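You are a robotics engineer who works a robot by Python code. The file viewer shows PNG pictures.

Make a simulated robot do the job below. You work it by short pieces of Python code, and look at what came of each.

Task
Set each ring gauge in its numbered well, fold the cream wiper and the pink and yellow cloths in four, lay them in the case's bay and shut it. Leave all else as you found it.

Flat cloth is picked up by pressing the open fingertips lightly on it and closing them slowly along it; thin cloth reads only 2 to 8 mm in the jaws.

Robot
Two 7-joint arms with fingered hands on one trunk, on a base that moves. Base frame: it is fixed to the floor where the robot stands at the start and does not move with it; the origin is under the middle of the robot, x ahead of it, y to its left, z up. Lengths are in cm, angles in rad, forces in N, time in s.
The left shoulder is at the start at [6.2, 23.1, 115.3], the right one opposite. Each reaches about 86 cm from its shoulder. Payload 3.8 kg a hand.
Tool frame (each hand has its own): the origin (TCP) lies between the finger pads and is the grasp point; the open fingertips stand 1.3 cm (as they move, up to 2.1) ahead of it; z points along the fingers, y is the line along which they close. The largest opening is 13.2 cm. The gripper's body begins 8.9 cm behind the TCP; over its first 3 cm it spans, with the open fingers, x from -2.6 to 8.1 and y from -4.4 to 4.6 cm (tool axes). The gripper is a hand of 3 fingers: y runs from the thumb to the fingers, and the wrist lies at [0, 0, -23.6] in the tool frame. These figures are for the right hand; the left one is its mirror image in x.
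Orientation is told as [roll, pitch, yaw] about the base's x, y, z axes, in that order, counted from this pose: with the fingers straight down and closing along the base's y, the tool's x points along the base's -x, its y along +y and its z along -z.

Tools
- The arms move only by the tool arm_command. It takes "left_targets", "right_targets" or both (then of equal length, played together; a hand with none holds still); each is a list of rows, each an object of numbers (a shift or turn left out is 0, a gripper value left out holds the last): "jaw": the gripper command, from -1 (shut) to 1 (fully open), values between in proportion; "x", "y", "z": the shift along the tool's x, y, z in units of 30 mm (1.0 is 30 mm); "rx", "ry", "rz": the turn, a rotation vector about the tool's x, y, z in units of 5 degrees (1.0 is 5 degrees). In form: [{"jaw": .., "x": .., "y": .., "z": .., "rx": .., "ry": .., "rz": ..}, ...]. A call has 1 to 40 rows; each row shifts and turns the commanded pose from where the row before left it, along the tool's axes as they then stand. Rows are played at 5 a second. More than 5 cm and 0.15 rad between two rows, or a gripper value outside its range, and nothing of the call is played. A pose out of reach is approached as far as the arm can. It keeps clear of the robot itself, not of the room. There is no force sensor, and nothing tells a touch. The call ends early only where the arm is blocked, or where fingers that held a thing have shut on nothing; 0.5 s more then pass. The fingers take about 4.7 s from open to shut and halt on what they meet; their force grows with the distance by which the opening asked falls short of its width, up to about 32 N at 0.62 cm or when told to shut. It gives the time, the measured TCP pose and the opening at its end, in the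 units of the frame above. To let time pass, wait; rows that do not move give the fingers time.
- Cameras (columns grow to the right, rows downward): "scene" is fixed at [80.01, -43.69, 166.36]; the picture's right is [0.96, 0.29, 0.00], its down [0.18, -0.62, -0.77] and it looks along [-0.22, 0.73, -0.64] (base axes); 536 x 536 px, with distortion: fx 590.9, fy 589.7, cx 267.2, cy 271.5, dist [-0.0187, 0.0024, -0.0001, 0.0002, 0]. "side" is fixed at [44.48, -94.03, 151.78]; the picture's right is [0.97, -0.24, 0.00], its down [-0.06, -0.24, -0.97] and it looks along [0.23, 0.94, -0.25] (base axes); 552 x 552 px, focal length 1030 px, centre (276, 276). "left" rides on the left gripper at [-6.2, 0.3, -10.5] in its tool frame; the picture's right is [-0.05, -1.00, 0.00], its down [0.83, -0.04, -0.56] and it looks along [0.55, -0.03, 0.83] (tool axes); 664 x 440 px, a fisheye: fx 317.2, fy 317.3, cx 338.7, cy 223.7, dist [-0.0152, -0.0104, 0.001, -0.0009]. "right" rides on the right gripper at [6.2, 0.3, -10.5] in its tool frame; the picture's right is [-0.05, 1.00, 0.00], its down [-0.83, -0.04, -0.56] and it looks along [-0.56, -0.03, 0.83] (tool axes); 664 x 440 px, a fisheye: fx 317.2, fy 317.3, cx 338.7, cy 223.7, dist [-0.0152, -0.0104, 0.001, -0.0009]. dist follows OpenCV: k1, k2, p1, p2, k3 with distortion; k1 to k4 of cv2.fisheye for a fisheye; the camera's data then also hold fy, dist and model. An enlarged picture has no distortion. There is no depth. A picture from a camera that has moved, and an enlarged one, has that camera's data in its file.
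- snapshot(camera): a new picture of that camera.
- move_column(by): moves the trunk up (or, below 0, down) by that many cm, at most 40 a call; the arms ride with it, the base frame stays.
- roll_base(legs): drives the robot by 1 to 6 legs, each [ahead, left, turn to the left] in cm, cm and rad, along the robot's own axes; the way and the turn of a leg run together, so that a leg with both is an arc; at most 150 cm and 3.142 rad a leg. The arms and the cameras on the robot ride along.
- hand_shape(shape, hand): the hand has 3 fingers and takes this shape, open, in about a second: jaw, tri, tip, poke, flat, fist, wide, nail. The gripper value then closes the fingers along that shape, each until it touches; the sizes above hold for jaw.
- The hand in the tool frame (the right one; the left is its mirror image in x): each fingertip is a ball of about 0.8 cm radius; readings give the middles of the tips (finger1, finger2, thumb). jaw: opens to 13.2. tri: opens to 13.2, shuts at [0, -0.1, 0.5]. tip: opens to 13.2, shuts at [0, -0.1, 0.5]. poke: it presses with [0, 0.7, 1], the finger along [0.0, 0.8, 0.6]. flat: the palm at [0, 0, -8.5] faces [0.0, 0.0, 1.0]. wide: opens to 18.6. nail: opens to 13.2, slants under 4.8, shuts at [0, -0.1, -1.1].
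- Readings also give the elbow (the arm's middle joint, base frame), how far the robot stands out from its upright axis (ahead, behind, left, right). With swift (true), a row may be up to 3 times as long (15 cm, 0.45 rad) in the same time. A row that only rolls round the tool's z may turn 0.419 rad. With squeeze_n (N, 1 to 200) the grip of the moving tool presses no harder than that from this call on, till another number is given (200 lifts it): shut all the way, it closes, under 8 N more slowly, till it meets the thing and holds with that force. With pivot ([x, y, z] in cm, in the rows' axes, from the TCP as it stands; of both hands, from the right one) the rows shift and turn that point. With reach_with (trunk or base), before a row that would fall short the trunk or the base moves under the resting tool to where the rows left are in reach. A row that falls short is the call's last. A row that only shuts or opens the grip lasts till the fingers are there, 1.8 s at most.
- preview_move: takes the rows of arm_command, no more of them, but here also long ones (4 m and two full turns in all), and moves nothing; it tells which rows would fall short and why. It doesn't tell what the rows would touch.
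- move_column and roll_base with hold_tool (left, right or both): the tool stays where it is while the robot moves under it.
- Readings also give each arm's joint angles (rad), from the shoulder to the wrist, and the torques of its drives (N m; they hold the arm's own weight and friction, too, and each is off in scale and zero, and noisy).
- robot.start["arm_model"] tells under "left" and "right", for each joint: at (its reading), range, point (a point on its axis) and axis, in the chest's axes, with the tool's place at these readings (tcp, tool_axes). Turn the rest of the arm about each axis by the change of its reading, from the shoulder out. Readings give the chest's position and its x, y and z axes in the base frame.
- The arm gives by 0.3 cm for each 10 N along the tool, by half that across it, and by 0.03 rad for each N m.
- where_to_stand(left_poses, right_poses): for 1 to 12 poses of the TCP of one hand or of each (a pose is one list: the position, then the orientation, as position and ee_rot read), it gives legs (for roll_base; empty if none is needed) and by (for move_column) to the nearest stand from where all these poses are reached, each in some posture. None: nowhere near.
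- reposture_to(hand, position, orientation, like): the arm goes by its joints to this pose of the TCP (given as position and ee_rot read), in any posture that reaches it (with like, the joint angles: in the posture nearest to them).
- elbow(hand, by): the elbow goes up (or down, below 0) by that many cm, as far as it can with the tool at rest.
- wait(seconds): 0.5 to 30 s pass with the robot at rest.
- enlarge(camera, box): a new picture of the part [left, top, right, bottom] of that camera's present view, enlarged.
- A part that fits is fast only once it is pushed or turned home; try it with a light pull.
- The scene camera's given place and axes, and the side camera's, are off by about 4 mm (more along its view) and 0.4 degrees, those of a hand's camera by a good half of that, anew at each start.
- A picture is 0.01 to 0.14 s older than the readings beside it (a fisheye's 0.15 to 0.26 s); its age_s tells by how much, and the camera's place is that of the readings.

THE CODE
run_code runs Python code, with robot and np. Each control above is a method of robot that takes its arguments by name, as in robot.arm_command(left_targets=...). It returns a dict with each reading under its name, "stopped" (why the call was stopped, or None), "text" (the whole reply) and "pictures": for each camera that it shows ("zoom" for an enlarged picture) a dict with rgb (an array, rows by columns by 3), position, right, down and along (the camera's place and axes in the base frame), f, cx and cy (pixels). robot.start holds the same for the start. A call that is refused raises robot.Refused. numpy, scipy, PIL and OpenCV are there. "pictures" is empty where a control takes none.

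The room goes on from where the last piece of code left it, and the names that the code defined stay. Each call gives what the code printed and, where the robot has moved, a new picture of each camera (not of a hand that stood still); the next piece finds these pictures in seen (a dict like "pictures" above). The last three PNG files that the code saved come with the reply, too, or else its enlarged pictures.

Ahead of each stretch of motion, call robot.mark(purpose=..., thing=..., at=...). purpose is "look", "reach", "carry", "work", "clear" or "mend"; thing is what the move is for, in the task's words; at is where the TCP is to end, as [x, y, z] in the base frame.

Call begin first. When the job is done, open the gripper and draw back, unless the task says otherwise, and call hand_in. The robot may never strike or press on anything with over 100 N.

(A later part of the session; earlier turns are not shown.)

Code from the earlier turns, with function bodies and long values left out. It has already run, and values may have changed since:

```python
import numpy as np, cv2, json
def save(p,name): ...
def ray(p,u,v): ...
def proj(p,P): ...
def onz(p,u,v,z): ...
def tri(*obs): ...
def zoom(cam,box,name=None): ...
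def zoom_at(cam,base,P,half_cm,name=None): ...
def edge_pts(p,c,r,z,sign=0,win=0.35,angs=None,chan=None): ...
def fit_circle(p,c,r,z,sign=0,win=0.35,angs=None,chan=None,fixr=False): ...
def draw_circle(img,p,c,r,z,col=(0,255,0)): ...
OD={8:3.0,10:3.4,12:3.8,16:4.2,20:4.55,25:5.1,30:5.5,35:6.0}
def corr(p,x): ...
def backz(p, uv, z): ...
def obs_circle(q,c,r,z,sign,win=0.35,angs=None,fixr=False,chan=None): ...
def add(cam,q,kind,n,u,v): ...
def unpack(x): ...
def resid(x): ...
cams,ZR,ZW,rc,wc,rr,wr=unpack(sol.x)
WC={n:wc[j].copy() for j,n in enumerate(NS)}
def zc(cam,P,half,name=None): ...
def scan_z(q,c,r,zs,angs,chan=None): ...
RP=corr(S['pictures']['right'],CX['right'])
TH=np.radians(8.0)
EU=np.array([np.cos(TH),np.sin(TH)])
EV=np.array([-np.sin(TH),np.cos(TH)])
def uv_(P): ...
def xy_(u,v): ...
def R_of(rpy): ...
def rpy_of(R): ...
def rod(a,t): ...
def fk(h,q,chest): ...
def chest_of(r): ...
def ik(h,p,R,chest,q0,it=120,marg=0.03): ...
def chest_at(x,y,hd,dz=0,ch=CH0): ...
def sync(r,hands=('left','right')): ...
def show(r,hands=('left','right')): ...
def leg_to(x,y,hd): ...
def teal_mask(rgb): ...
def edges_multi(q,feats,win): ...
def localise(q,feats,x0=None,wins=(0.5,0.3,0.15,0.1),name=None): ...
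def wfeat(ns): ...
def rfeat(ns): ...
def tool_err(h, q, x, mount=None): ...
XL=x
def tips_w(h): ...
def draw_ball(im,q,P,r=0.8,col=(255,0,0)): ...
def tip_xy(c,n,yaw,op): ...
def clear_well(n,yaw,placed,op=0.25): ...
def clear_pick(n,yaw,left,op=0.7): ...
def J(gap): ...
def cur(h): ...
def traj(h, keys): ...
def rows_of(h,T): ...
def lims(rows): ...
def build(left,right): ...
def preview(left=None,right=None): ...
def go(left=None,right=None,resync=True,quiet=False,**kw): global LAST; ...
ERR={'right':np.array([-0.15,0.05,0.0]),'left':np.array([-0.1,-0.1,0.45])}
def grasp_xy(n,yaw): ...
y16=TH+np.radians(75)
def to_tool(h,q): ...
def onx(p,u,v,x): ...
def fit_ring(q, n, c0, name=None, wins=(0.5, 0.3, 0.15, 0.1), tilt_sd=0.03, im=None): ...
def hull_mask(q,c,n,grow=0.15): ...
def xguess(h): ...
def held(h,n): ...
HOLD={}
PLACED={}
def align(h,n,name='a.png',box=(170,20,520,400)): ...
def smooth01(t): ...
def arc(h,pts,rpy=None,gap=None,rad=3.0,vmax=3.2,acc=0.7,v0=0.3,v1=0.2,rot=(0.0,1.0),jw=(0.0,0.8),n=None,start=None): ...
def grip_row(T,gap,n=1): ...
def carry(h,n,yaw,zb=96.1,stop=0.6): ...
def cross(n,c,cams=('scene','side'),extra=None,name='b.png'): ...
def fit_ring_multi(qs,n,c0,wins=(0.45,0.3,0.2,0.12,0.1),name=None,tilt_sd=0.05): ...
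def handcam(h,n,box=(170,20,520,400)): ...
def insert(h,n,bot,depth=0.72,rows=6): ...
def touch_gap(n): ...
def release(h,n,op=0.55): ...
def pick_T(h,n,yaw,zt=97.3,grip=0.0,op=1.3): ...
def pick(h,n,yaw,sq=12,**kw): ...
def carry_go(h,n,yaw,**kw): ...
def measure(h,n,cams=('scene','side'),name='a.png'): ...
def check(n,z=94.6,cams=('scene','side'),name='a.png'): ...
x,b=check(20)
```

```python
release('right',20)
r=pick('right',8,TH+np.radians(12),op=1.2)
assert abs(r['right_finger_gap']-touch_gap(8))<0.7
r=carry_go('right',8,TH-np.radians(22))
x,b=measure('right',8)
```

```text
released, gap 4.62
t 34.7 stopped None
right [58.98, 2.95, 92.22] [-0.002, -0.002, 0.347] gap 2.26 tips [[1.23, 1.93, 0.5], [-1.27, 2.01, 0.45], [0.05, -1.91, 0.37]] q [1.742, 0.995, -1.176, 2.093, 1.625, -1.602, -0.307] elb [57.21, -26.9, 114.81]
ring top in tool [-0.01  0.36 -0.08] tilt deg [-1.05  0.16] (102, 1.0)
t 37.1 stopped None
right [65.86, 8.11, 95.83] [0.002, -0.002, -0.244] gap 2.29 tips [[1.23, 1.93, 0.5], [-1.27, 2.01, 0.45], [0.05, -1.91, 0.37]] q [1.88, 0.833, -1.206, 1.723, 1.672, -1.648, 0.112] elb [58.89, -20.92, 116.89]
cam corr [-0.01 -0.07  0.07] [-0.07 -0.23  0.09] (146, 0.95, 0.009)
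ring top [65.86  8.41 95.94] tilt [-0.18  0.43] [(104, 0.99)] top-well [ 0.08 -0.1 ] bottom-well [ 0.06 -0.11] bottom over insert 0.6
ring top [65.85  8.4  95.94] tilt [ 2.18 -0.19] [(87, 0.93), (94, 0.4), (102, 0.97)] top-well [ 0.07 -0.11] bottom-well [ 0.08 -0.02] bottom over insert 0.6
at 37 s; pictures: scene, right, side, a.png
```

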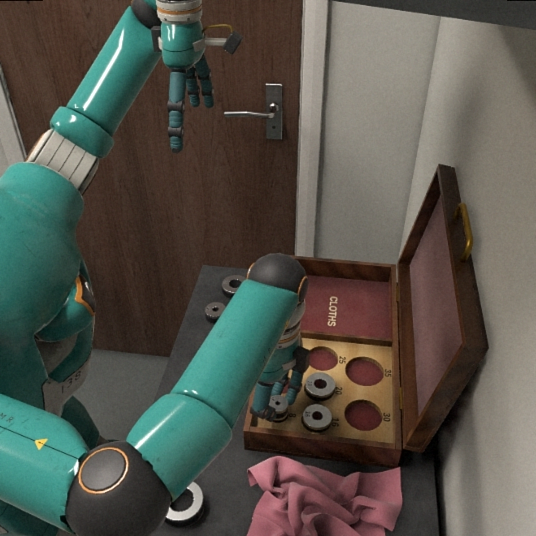

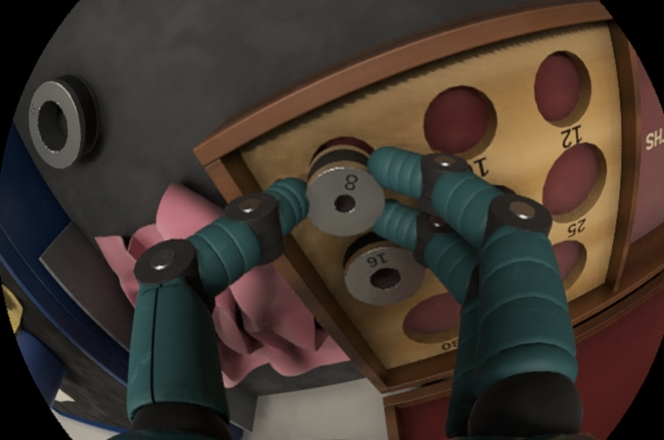

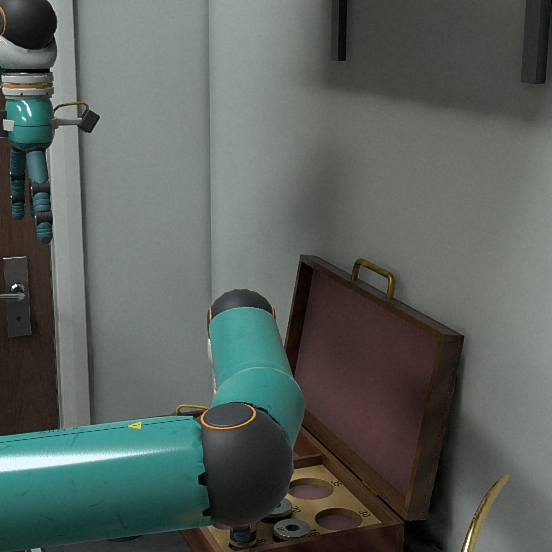

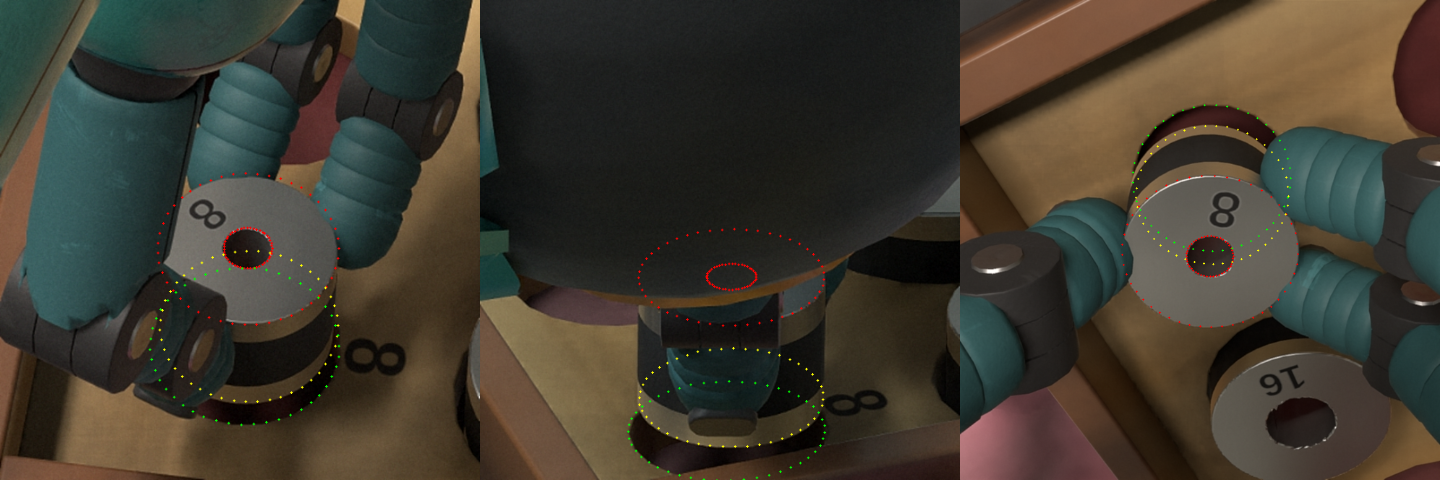

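```python
b=np.r_[WC[8]+[0.075,-0.06],ZW+0.6]
r=insert('right',8,b,depth=0.68)
x,b=measure('right',8,cams=('scene',))
```

```text
t 38.9 stopped None
right [65.74, 8.15, 94.53] [0.002, -0.004, -0.244] gap 2.29 tips [[1.23, 1.93, 0.5], [-1.27, 2.01, 0.45], [0.05, -1.91, 0.37]] q [1.857, 0.827, -1.215, 1.733, 1.651, -1.628, 0.117] elb [59.0, -21.0, 116.09]
aim [65.78  8.17 94.55]
cam corr [-0.01 -0.06  0.01] [-0.06 -0.23  0.1 ] (98, 0.94, 0.009)
ring top [65.73  8.46 94.57] tilt [-0.18  0.4 ] [(102, 1.0)] top-well [-0.05 -0.05] bottom-well [-0.07 -0.06] bottom over insert -0.77
ring top [65.72  8.45 94.58] tilt [-0.14  0.67] [(89, 0.97), (102, 1.0)] top-well [-0.06 -0.05] bottom-well [-0.09 -0.06] bottom over insert -0.76
at 39 s; pictures: scene, right, side, a.png
```

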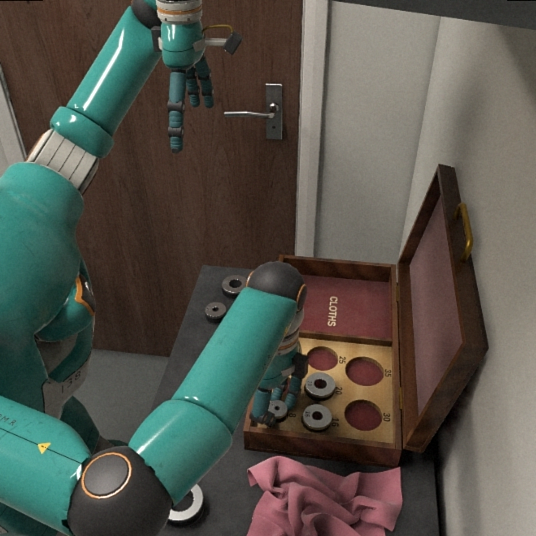

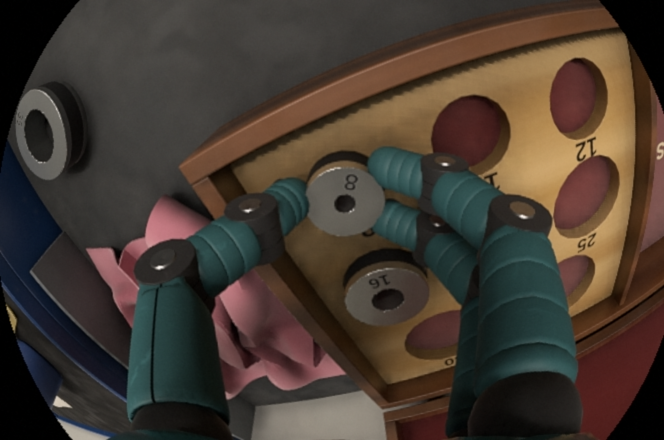

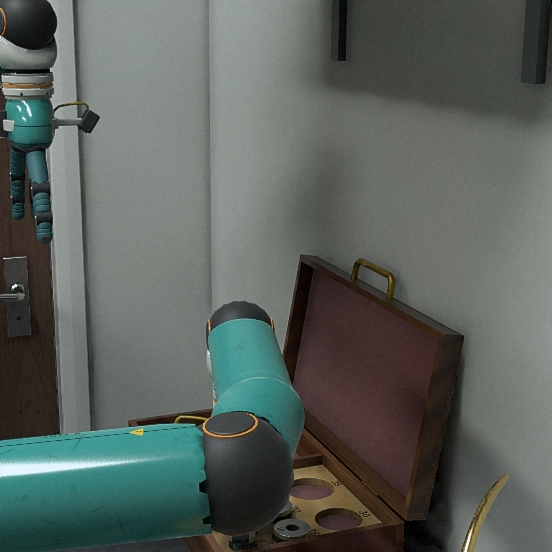

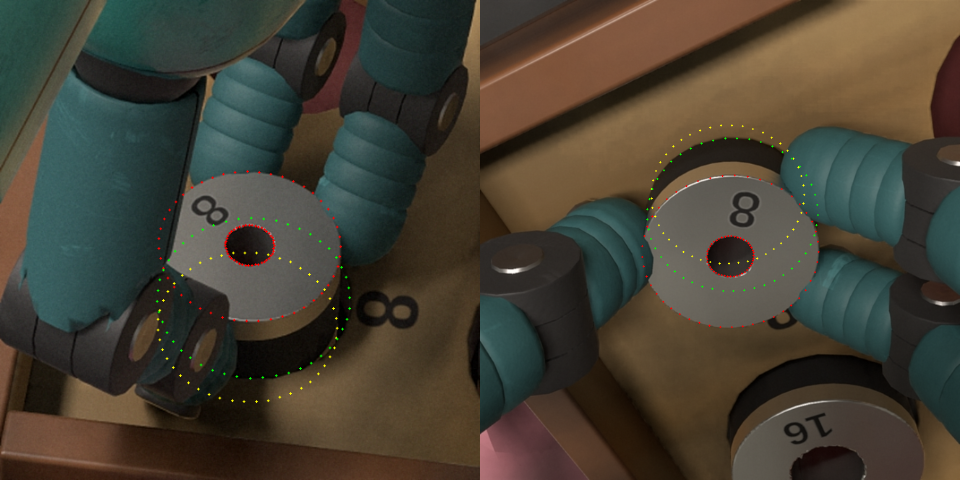

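```python
def onu(p,a,b,u0):
    o,d=ray(p,a,b); t=(u0-uv_(o)[0])/(d[:2]@EU); return o+t*d
def onv(p,a,b,v0):
    o,d=ray(p,a,b); t=(v0-uv_(o)[1])/(d[:2]@EV); return o+t*d
def uvz(P): return np.r_[uv_(P),P[2]]
print('blue floor corner',uvz(onz(RP,288,75,0)))
for a,b in [(100,270),(50,275),(5,280)]: print(uvz(onu(RP,a,b,-16)))
lz=corr(zoom('left',[560,40,664,220],'a.png'),XL)
rz=corr(zoom('right',[0,120,200,440],'b.png'),xguess('right'))
```

```text
blue floor corner [-15.59 -22.13   0.  ]
[-16.   -21.44  96.47]
[-16.   -30.14  96.18]
[-16.   -45.3   95.86]
at 39 s; pictures: a.png, b.png
```

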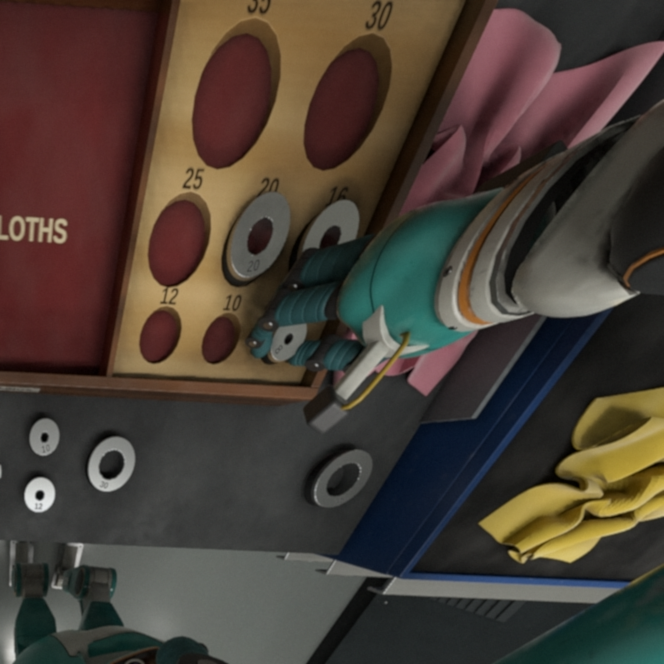

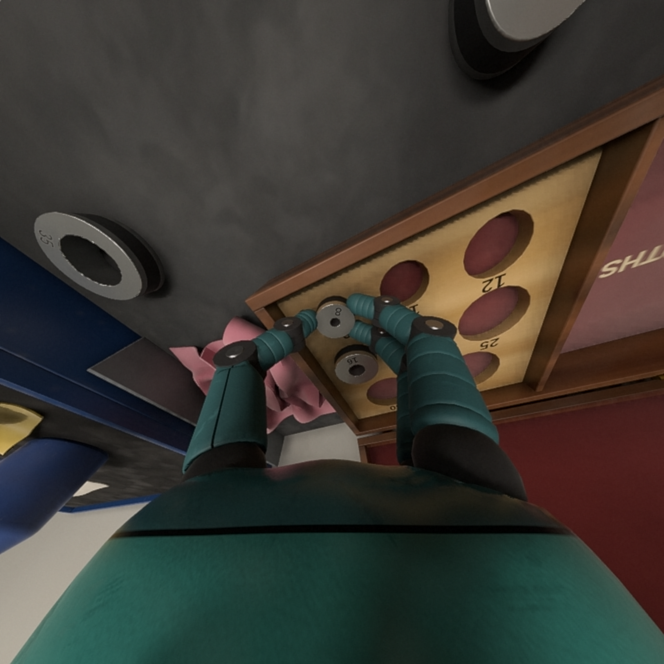

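```python
release('right',8,op=0.45)
r=pick('right',35,TH+np.radians(10),sq=18,zt=97.6)
assert abs(r['right_finger_gap']-touch_gap(35))<0.7
T=carry('right',35,TH+np.radians(40),zb=96.4); preview(right=T)
```

```text
released, gap 2.92
t 44.4 stopped None
right [57.05, -7.96, 92.17] [0.004, 0.003, 0.312] gap 5.14 tips [[1.25, 3.43, 0.48], [-1.21, 3.45, 0.49], [0.07, -3.47, 0.43]] q [1.593, 1.368, -1.084, 2.304, 1.674, -1.55, -0.442] elb [50.39, -37.11, 116.1]
ring top in tool [ 0.07  0.17 -0.06] tilt deg [-0.25  0.2 ] (113, 0.95)
{'right_targets': (18, array([3.18, 0.06]))}
every row is in reach
right fingertips at the last pose, as now bent (base frame): [[73.8, 21.7, 95.4], [75.4, 23.5, 95.3], [79.8, 18.0, 95.4]]
at 44 s; pictures: scene, right, side, 136_zoom.png
```

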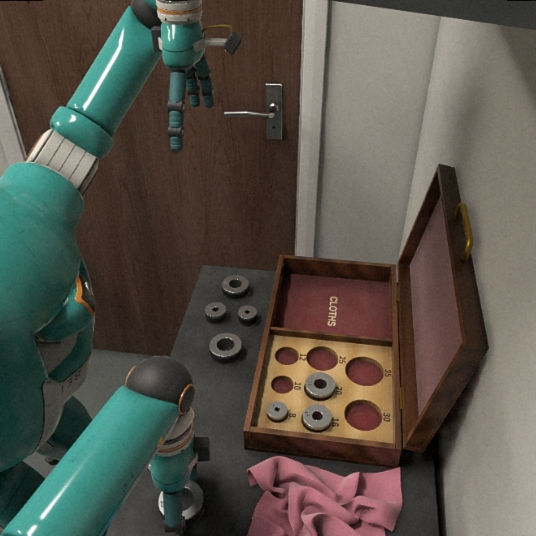

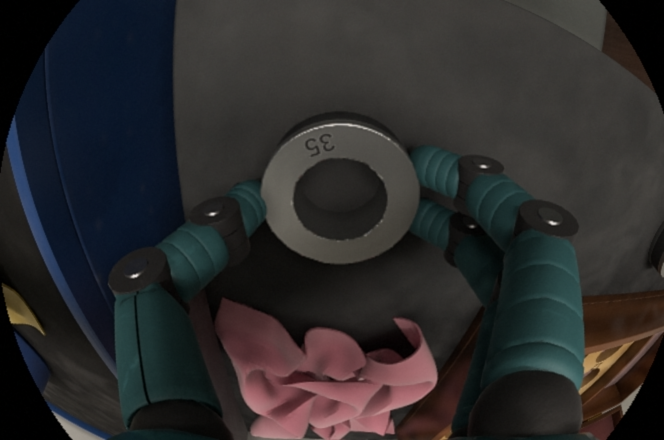

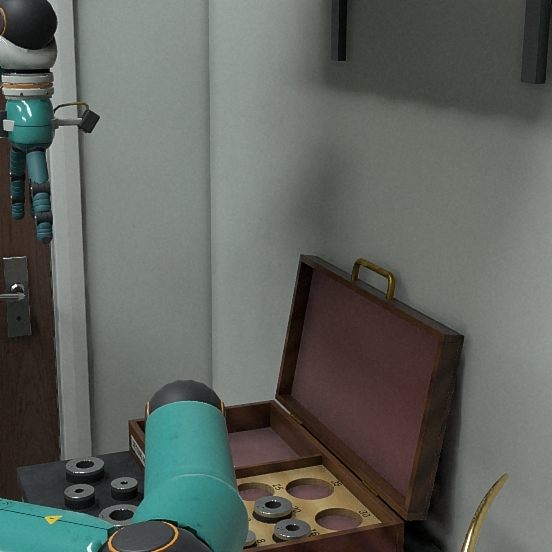

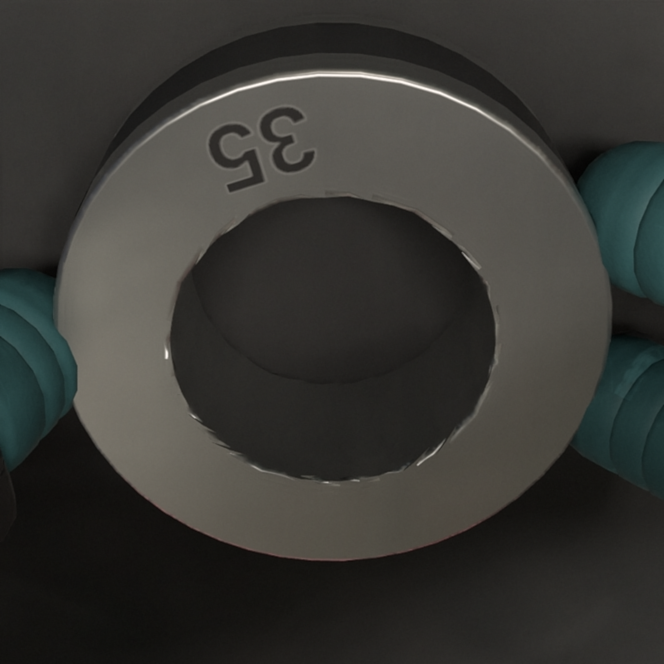

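```python
pinkA=corr(zoom('right',[205,270,465,440],'c.png'),xguess('right'))
r=carry_go('right',35,TH+np.radians(40),zb=96.4)
x,b=measure('right',35)
```

```text
t 48.5 stopped None
right [77.21, 20.34, 95.8] [0.003, 0.004, 0.838] gap 5.11 tips [[1.25, 3.43, 0.48], [-1.21, 3.45, 0.49], [0.07, -3.47, 0.43]] q [2.03, 0.23, -1.196, 0.583, 1.538, -1.679, -1.497] elb [56.8, -1.21, 116.41]
cam corr [0.11 0.15 0.12] [-0.06 -0.6   0.15] (118, 0.98, 0.009)
ring top [77.08 20.54 96.04] tilt [-0.18 -0.82] [(114, 0.92)] top-well [0.13 0.15] bottom-well [0.17 0.15] bottom over insert 0.7
ring top [77.1  20.57 95.96] tilt [ 0.25 -1.4 ] [(104, 0.88), (106, 0.65), (114, 0.91)] top-well [0.16 0.18] bottom-well [0.21 0.19] bottom over insert 0.62
at 48 s; pictures: scene, right, side, c.png, a.png
```

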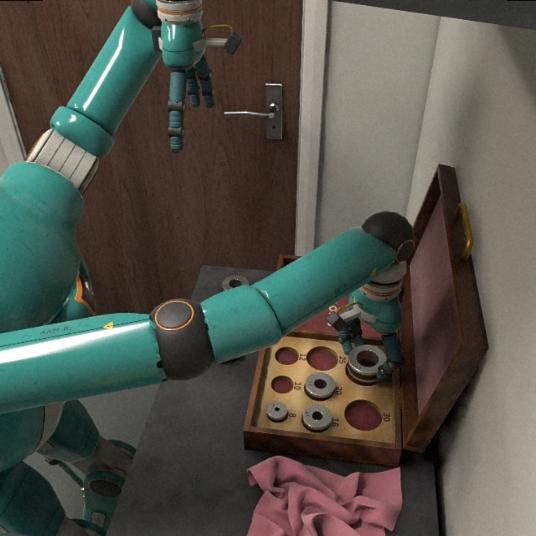

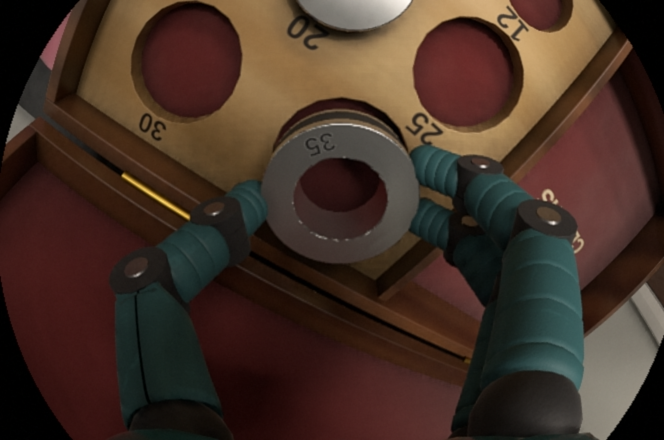

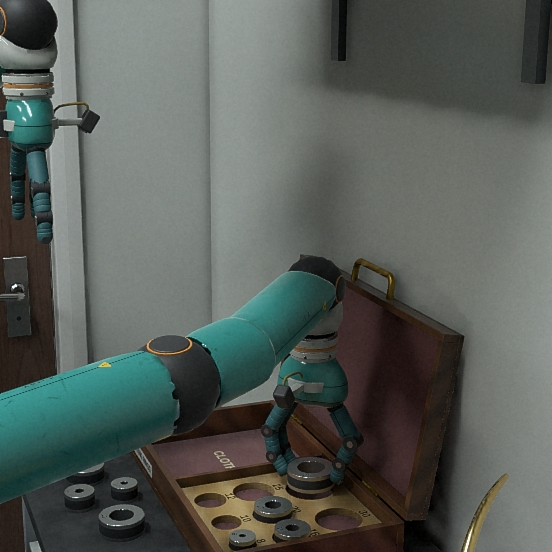

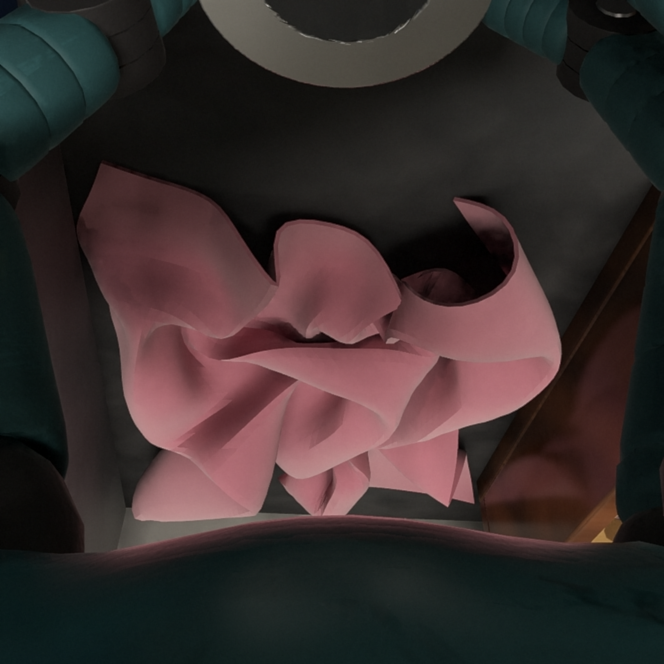

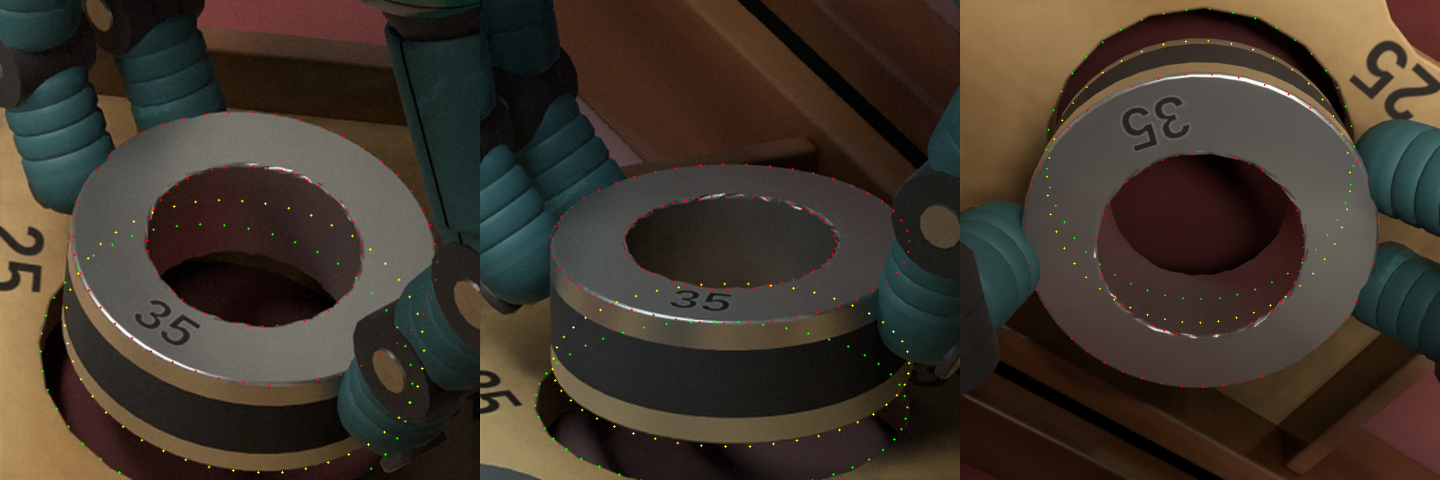

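```python
b=np.r_[WC[35]+[0.19,0.18],ZW+0.62]
r=insert('right',35,b,depth=0.72,rows=7)
x,b=check(35)
```

```text
t 50.2 stopped None
right [77.02, 20.17, 94.5] [0.003, 0.004, 0.838] gap 5.11 tips [[1.25, 3.43, 0.48], [-1.21, 3.45, 0.49], [0.07, -3.47, 0.43]] q [2.0, 0.248, -1.196, 0.637, 1.527, -1.663, -1.47] elb [57.21, -2.0, 115.59]
aim [77.02 20.16 94.46]
ring top [76.91 20.39 94.66] tilt [ 0.37 -1.3 ] [(107, 0.92), (108, 0.69)] top-well [-0.03 -0.  ] bottom-well [0.02 0.01] bottom over insert -0.68
at 50 s; pictures: scene, right, side, a.png
```

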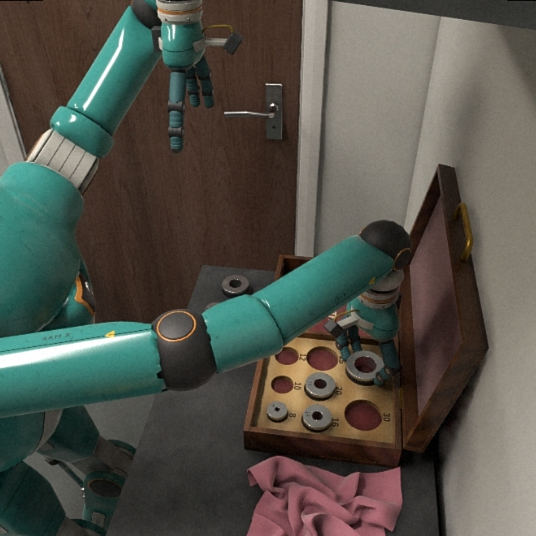

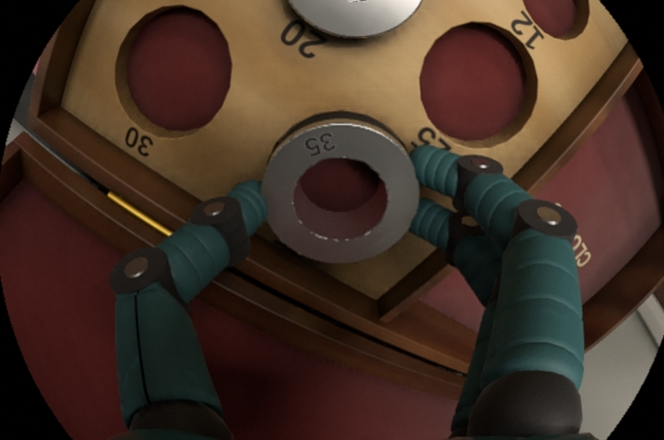

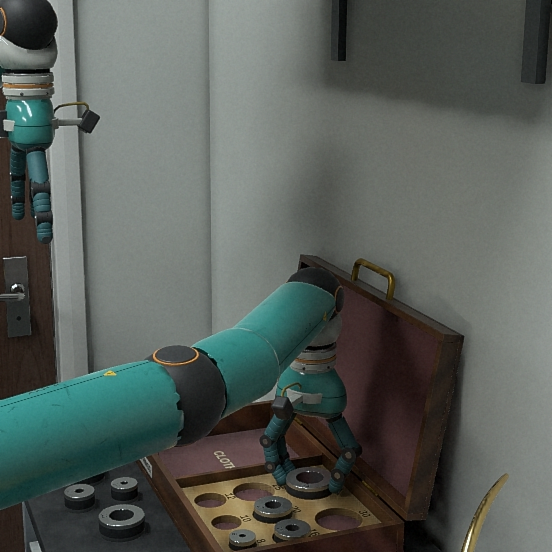

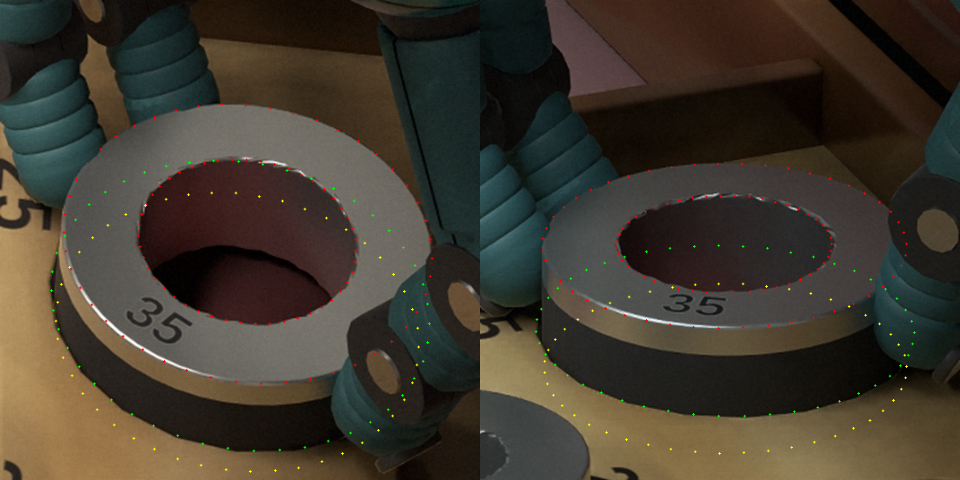

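```python
release('right',35,op=0.4)
y=TH+np.radians(22)
preview(right=pick_T('right',30,y,zt=97.2))
r=pick('right',30,y,sq=16,zt=97.2)
assert abs(r['right_finger_gap']-touch_gap(30))<0.7
r=carry_go('right',30,y,zb=96.2)
x,b=measure('right',30)
```

```text
released, gap 6.1
{'right_targets': (17, array([3.01, 0.06]))}
every row is in reach
right fingertips at the last pose, as now bent (base frame): [[50.5, 23.0, 91.5], [52.6, 24.1, 91.7], [55.5, 16.8, 91.8]]
t 56.0 stopped None
right [53.42, 20.24, 92.1] [-0.002, -0.002, 0.527] gap 4.74 tips [[1.2, 3.07, 0.52], [-1.2, 3.33, 0.51], [0.03, -3.25, 0.37]] q [1.901, 0.454, -1.236, 1.791, 1.587, -1.62, -0.23] elb [59.19, -9.0, 114.2]
ring top in tool [-0.14  0.23 -0.15] tilt deg [-0.23  0.58] (111, 0.93)
t 59.6 stopped None
right [78.33, 11.51, 95.85] [-0.002, -0.002, 0.52] gap 4.7 tips [[1.2, 3.07, 0.52], [-1.2, 3.33, 0.51], [0.03, -3.25, 0.37]] q [1.936, 0.545, -1.199, 0.988, 1.567, -1.686, -1.101] elb [59.5, -11.49, 116.11]
cam corr [0.21 0.02 0.18] [-0.   -0.08  0.21] (38, 1.0, 0.008)
ring top [78.39 11.88 96.18] tilt [-0.47  0.86] [(110, 0.95)] top-well [ 0.25 -0.  ] bottom-well [ 0.22 -0.02] bottom over insert 0.84
ring top [78.41 11.91 96.08] tilt [-0.56 -0.51] [(73, 0.62), (98, 0.7), (110, 0.87)] top-well [0.27 0.03] bottom-well [0.29 0.01] bottom over insert 0.74
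at 60 s; pictures: scene, right, side, a.png
```

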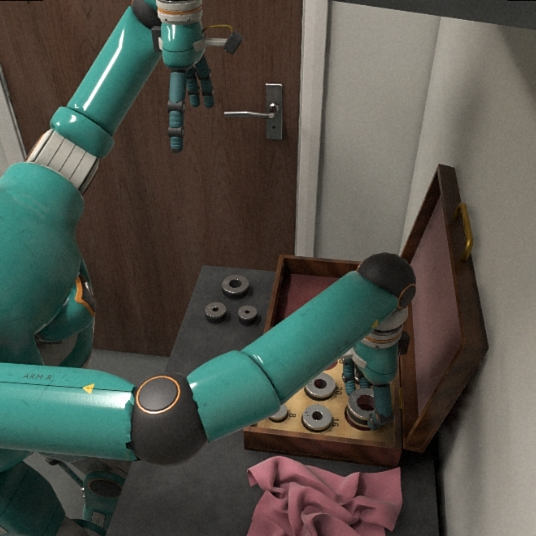

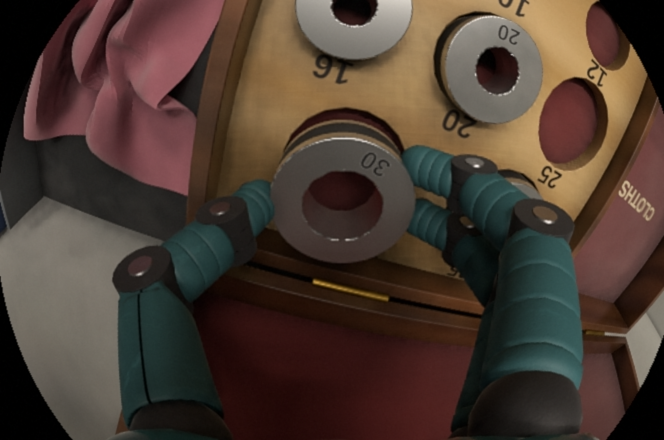

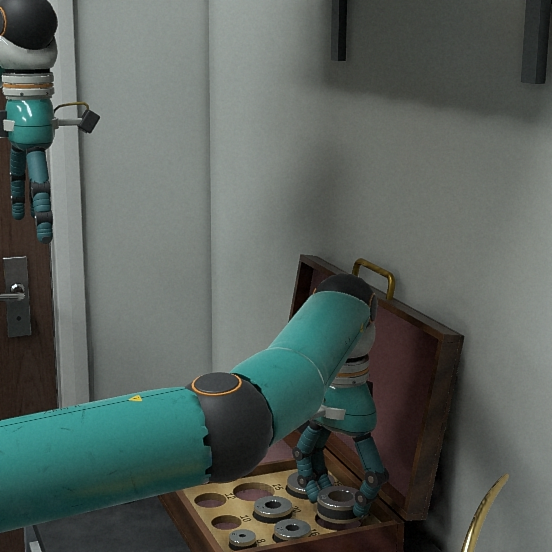

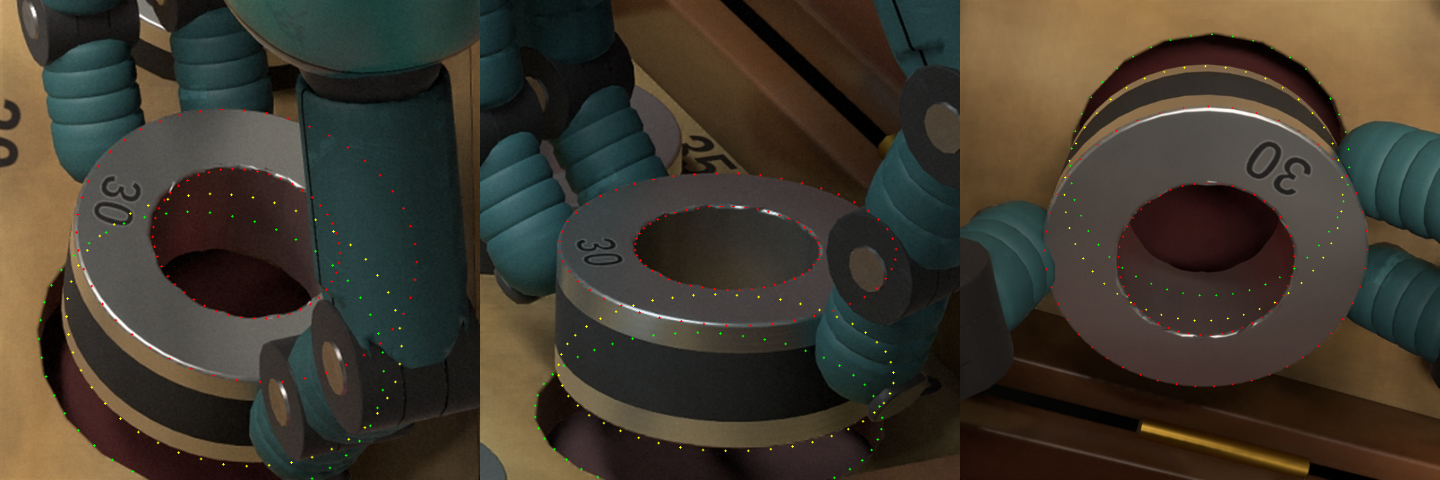

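```python
pinkB=corr(zoom('right',[20,0,240,220],'c.png'),xguess('right'))
b=np.r_[WC[30]+[0.27,0.02],ZW+0.74]
r=insert('right',30,b,depth=0.64,rows=7)
x,b=check(30,z=94.7)
```

```text
t 61.3 stopped None
right [77.99, 11.53, 94.48] [0.0, -0.002, 0.52] gap 4.7 tips [[1.2, 3.07, 0.52], [-1.2, 3.33, 0.51], [0.03, -3.25, 0.37]] q [1.909, 0.552, -1.201, 1.021, 1.555, -1.667, -1.084] elb [59.6, -12.02, 115.3]
aim [78.06 11.49 94.47]
ring top [78.04 11.94 94.67] tilt [-0.22  0.44] [(74, 0.88), (102, 0.69)] top-well [-0.1   0.06] bottom-well [-0.12  0.05] bottom over insert -0.67
at 61 s; pictures: scene, right, side, c.png, a.png
```

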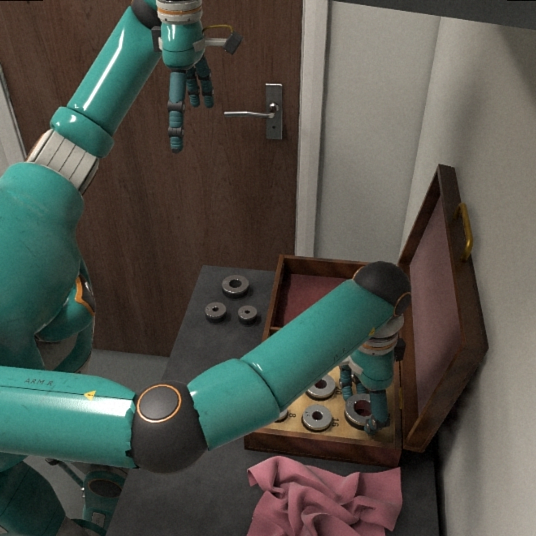

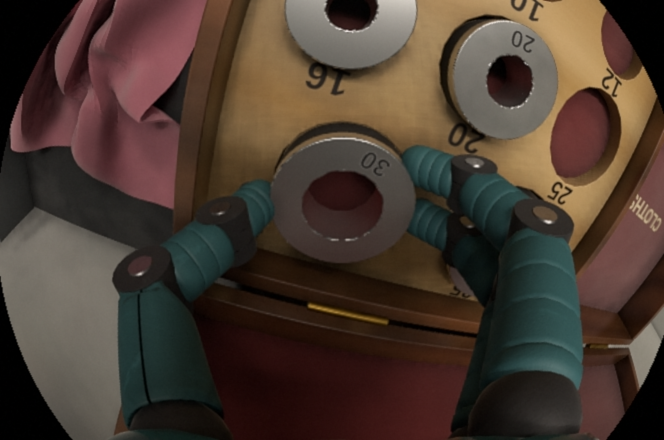

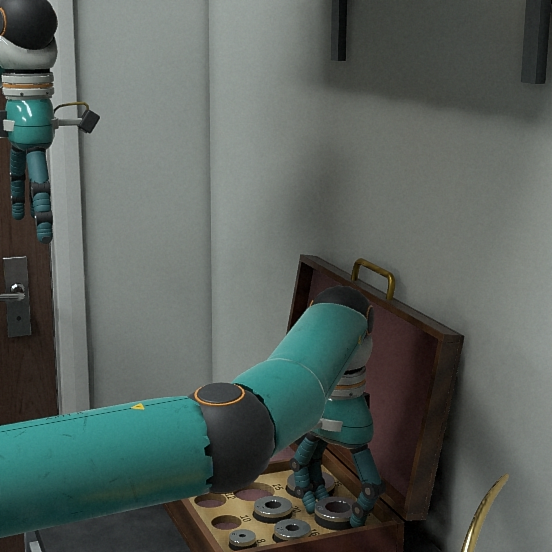

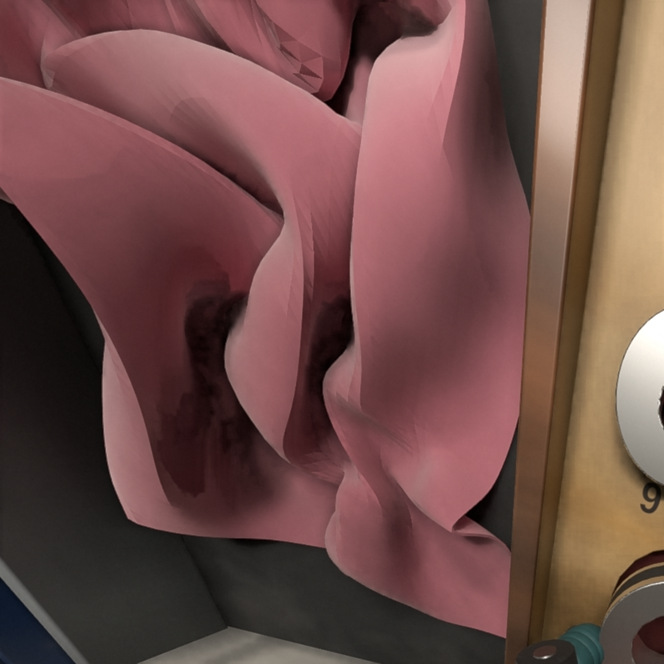

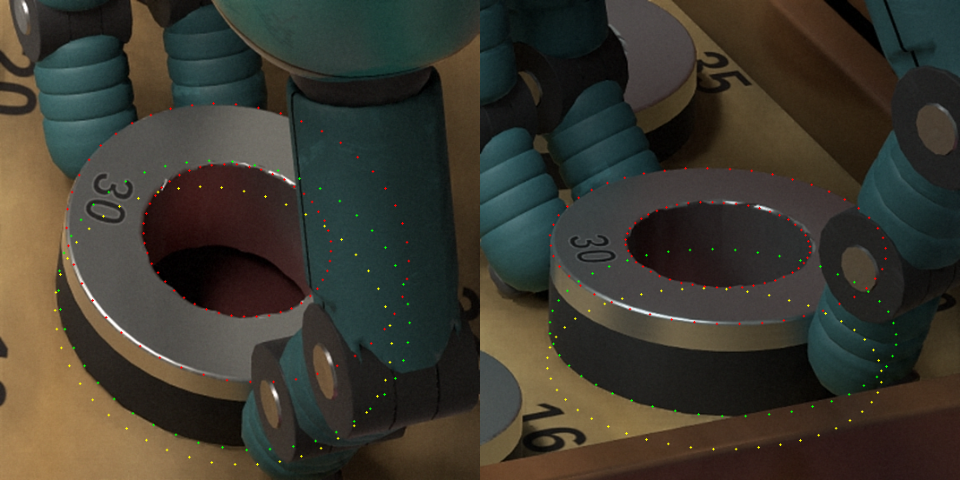

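```python
release('right',30,op=0.35)
c=cur('right')
TR=arc('right',[np.r_[c[:2],102],[57,-17,111]],[0,0,np.radians(-62)],gap=13.2,rad=4,rot=(0.25,1.0),jw=(0.25,1.0),n=22)
y25=TH+np.radians(120)
PL=np.r_[grasp_xy(25,y25),95.6]-ERR['left']
TL=arc('left',[np.r_[PL[:2],104],PL],y25,gap=touch_gap(25)+1.6,rad=5,rot=(0.0,0.95),n=24)
TL=np.vstack([TL,TL[-1:]])
preview(left=TL,right=TR)
```

```text
released, gap 5.44
{'left_targets': (25, array([1.95, 0.14])), 'right_targets': (25, array([2.64, 0.14]))}
every row is in reach
left fingertips at the last pose, as now bent (base frame): [[43.4, 32.4, 94.7], [44.9, 30.5, 94.7], [55.9, 40.6, 94.8]]
right fingertips at the last pose, as now bent (base frame): [[59.7, -14.4, 110.5], [61.0, -16.5, 110.5], [54.0, -18.8, 110.6]]
at 62 s; pictures: scene, right, side
```

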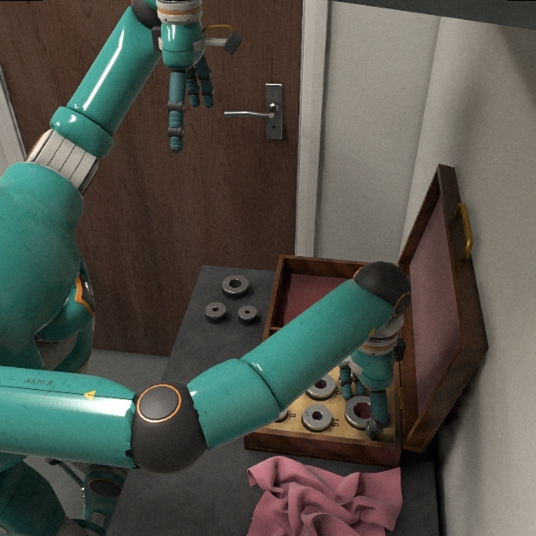

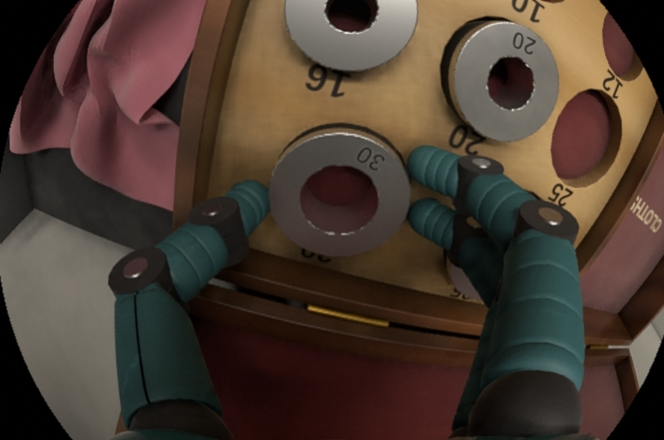

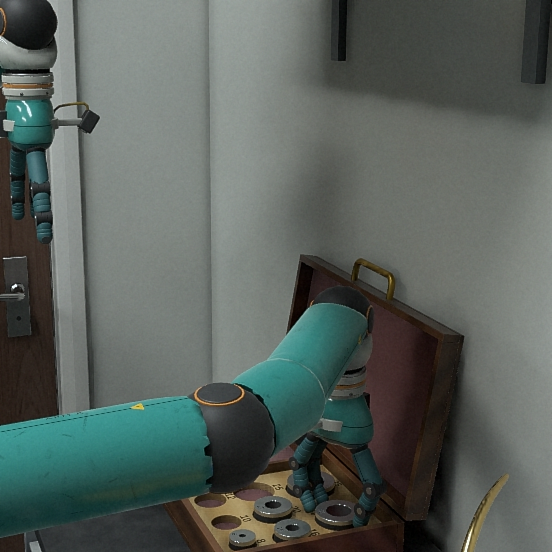

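```python
robot.mark(purpose='reach',thing='ring gauge 25',at=[float(PL[0]),float(PL[1]),91.8])
r=go(left=TL,right=TR)
q=zoom('left',[200,20,520,400])
x,info=localise(q,rfeat([25,12,10])+wfeat([25,12,10]),x0=XL,wins=(0.7,0.5,0.3,0.15,0.1),name='a.png'); print(x[:3],np.degrees(x[3:]),info,'tcp err',tool_err('left',q,x)); XL2=x
T=tips_w('left'); tl=[]
for cam in ('scene','side'):
    qq=zc(cam,T.mean(0),7); im=qq['rgb'].copy()
    for P in T: draw_ball(im,qq,P+ERR['left'])
    tl.append(cv2.resize(im,(600,600)))
qq=zoom('left',[180,90,520,330]); im=qq['rgb'].copy()
for P in T: draw_ball(im,qq,P)
tl.append(cv2.resize(im,(600,600)))
save(np.hstack(tl),'b.png')
blueA=corr(zoom('right',[130,120,560,440],'c.png'),xguess('right'))
```

```text
t 67.6 stopped None
left [50.01, 35.99, 95.2] [0.004, 0.002, 2.231] gap 6.47 tips [[-1.2, 3.99, 0.47], [1.16, 3.97, 0.49], [-0.05, -4.19, 0.38]] q [2.405, 1.527, -1.977, 2.349, -1.297, 1.241, 1.693] elb [33.08, 58.99, 127.71]
right [57.26, -17.15, 111.01] [0.002, 0.002, -1.075] gap 13.17 tips [[1.11, 7.37, 0.46], [-1.2, 7.44, 0.5], [0.01, -7.52, 0.37]] q [2.054, 1.691, -1.103, 2.084, 2.108, -1.85, 0.599] elb [42.0, -41.09, 124.89]
  !! right off by [ 0.26 -0.15  0.01] None
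[ 0.42 -0.17  0.29] [-0.31 -0.09  0.34] (457, 0.77, 0.024) tcp err [ 0.47 -0.2   0.33]
at 68 s; pictures: scene, right, left, side, a.png, b.png, c.png
```

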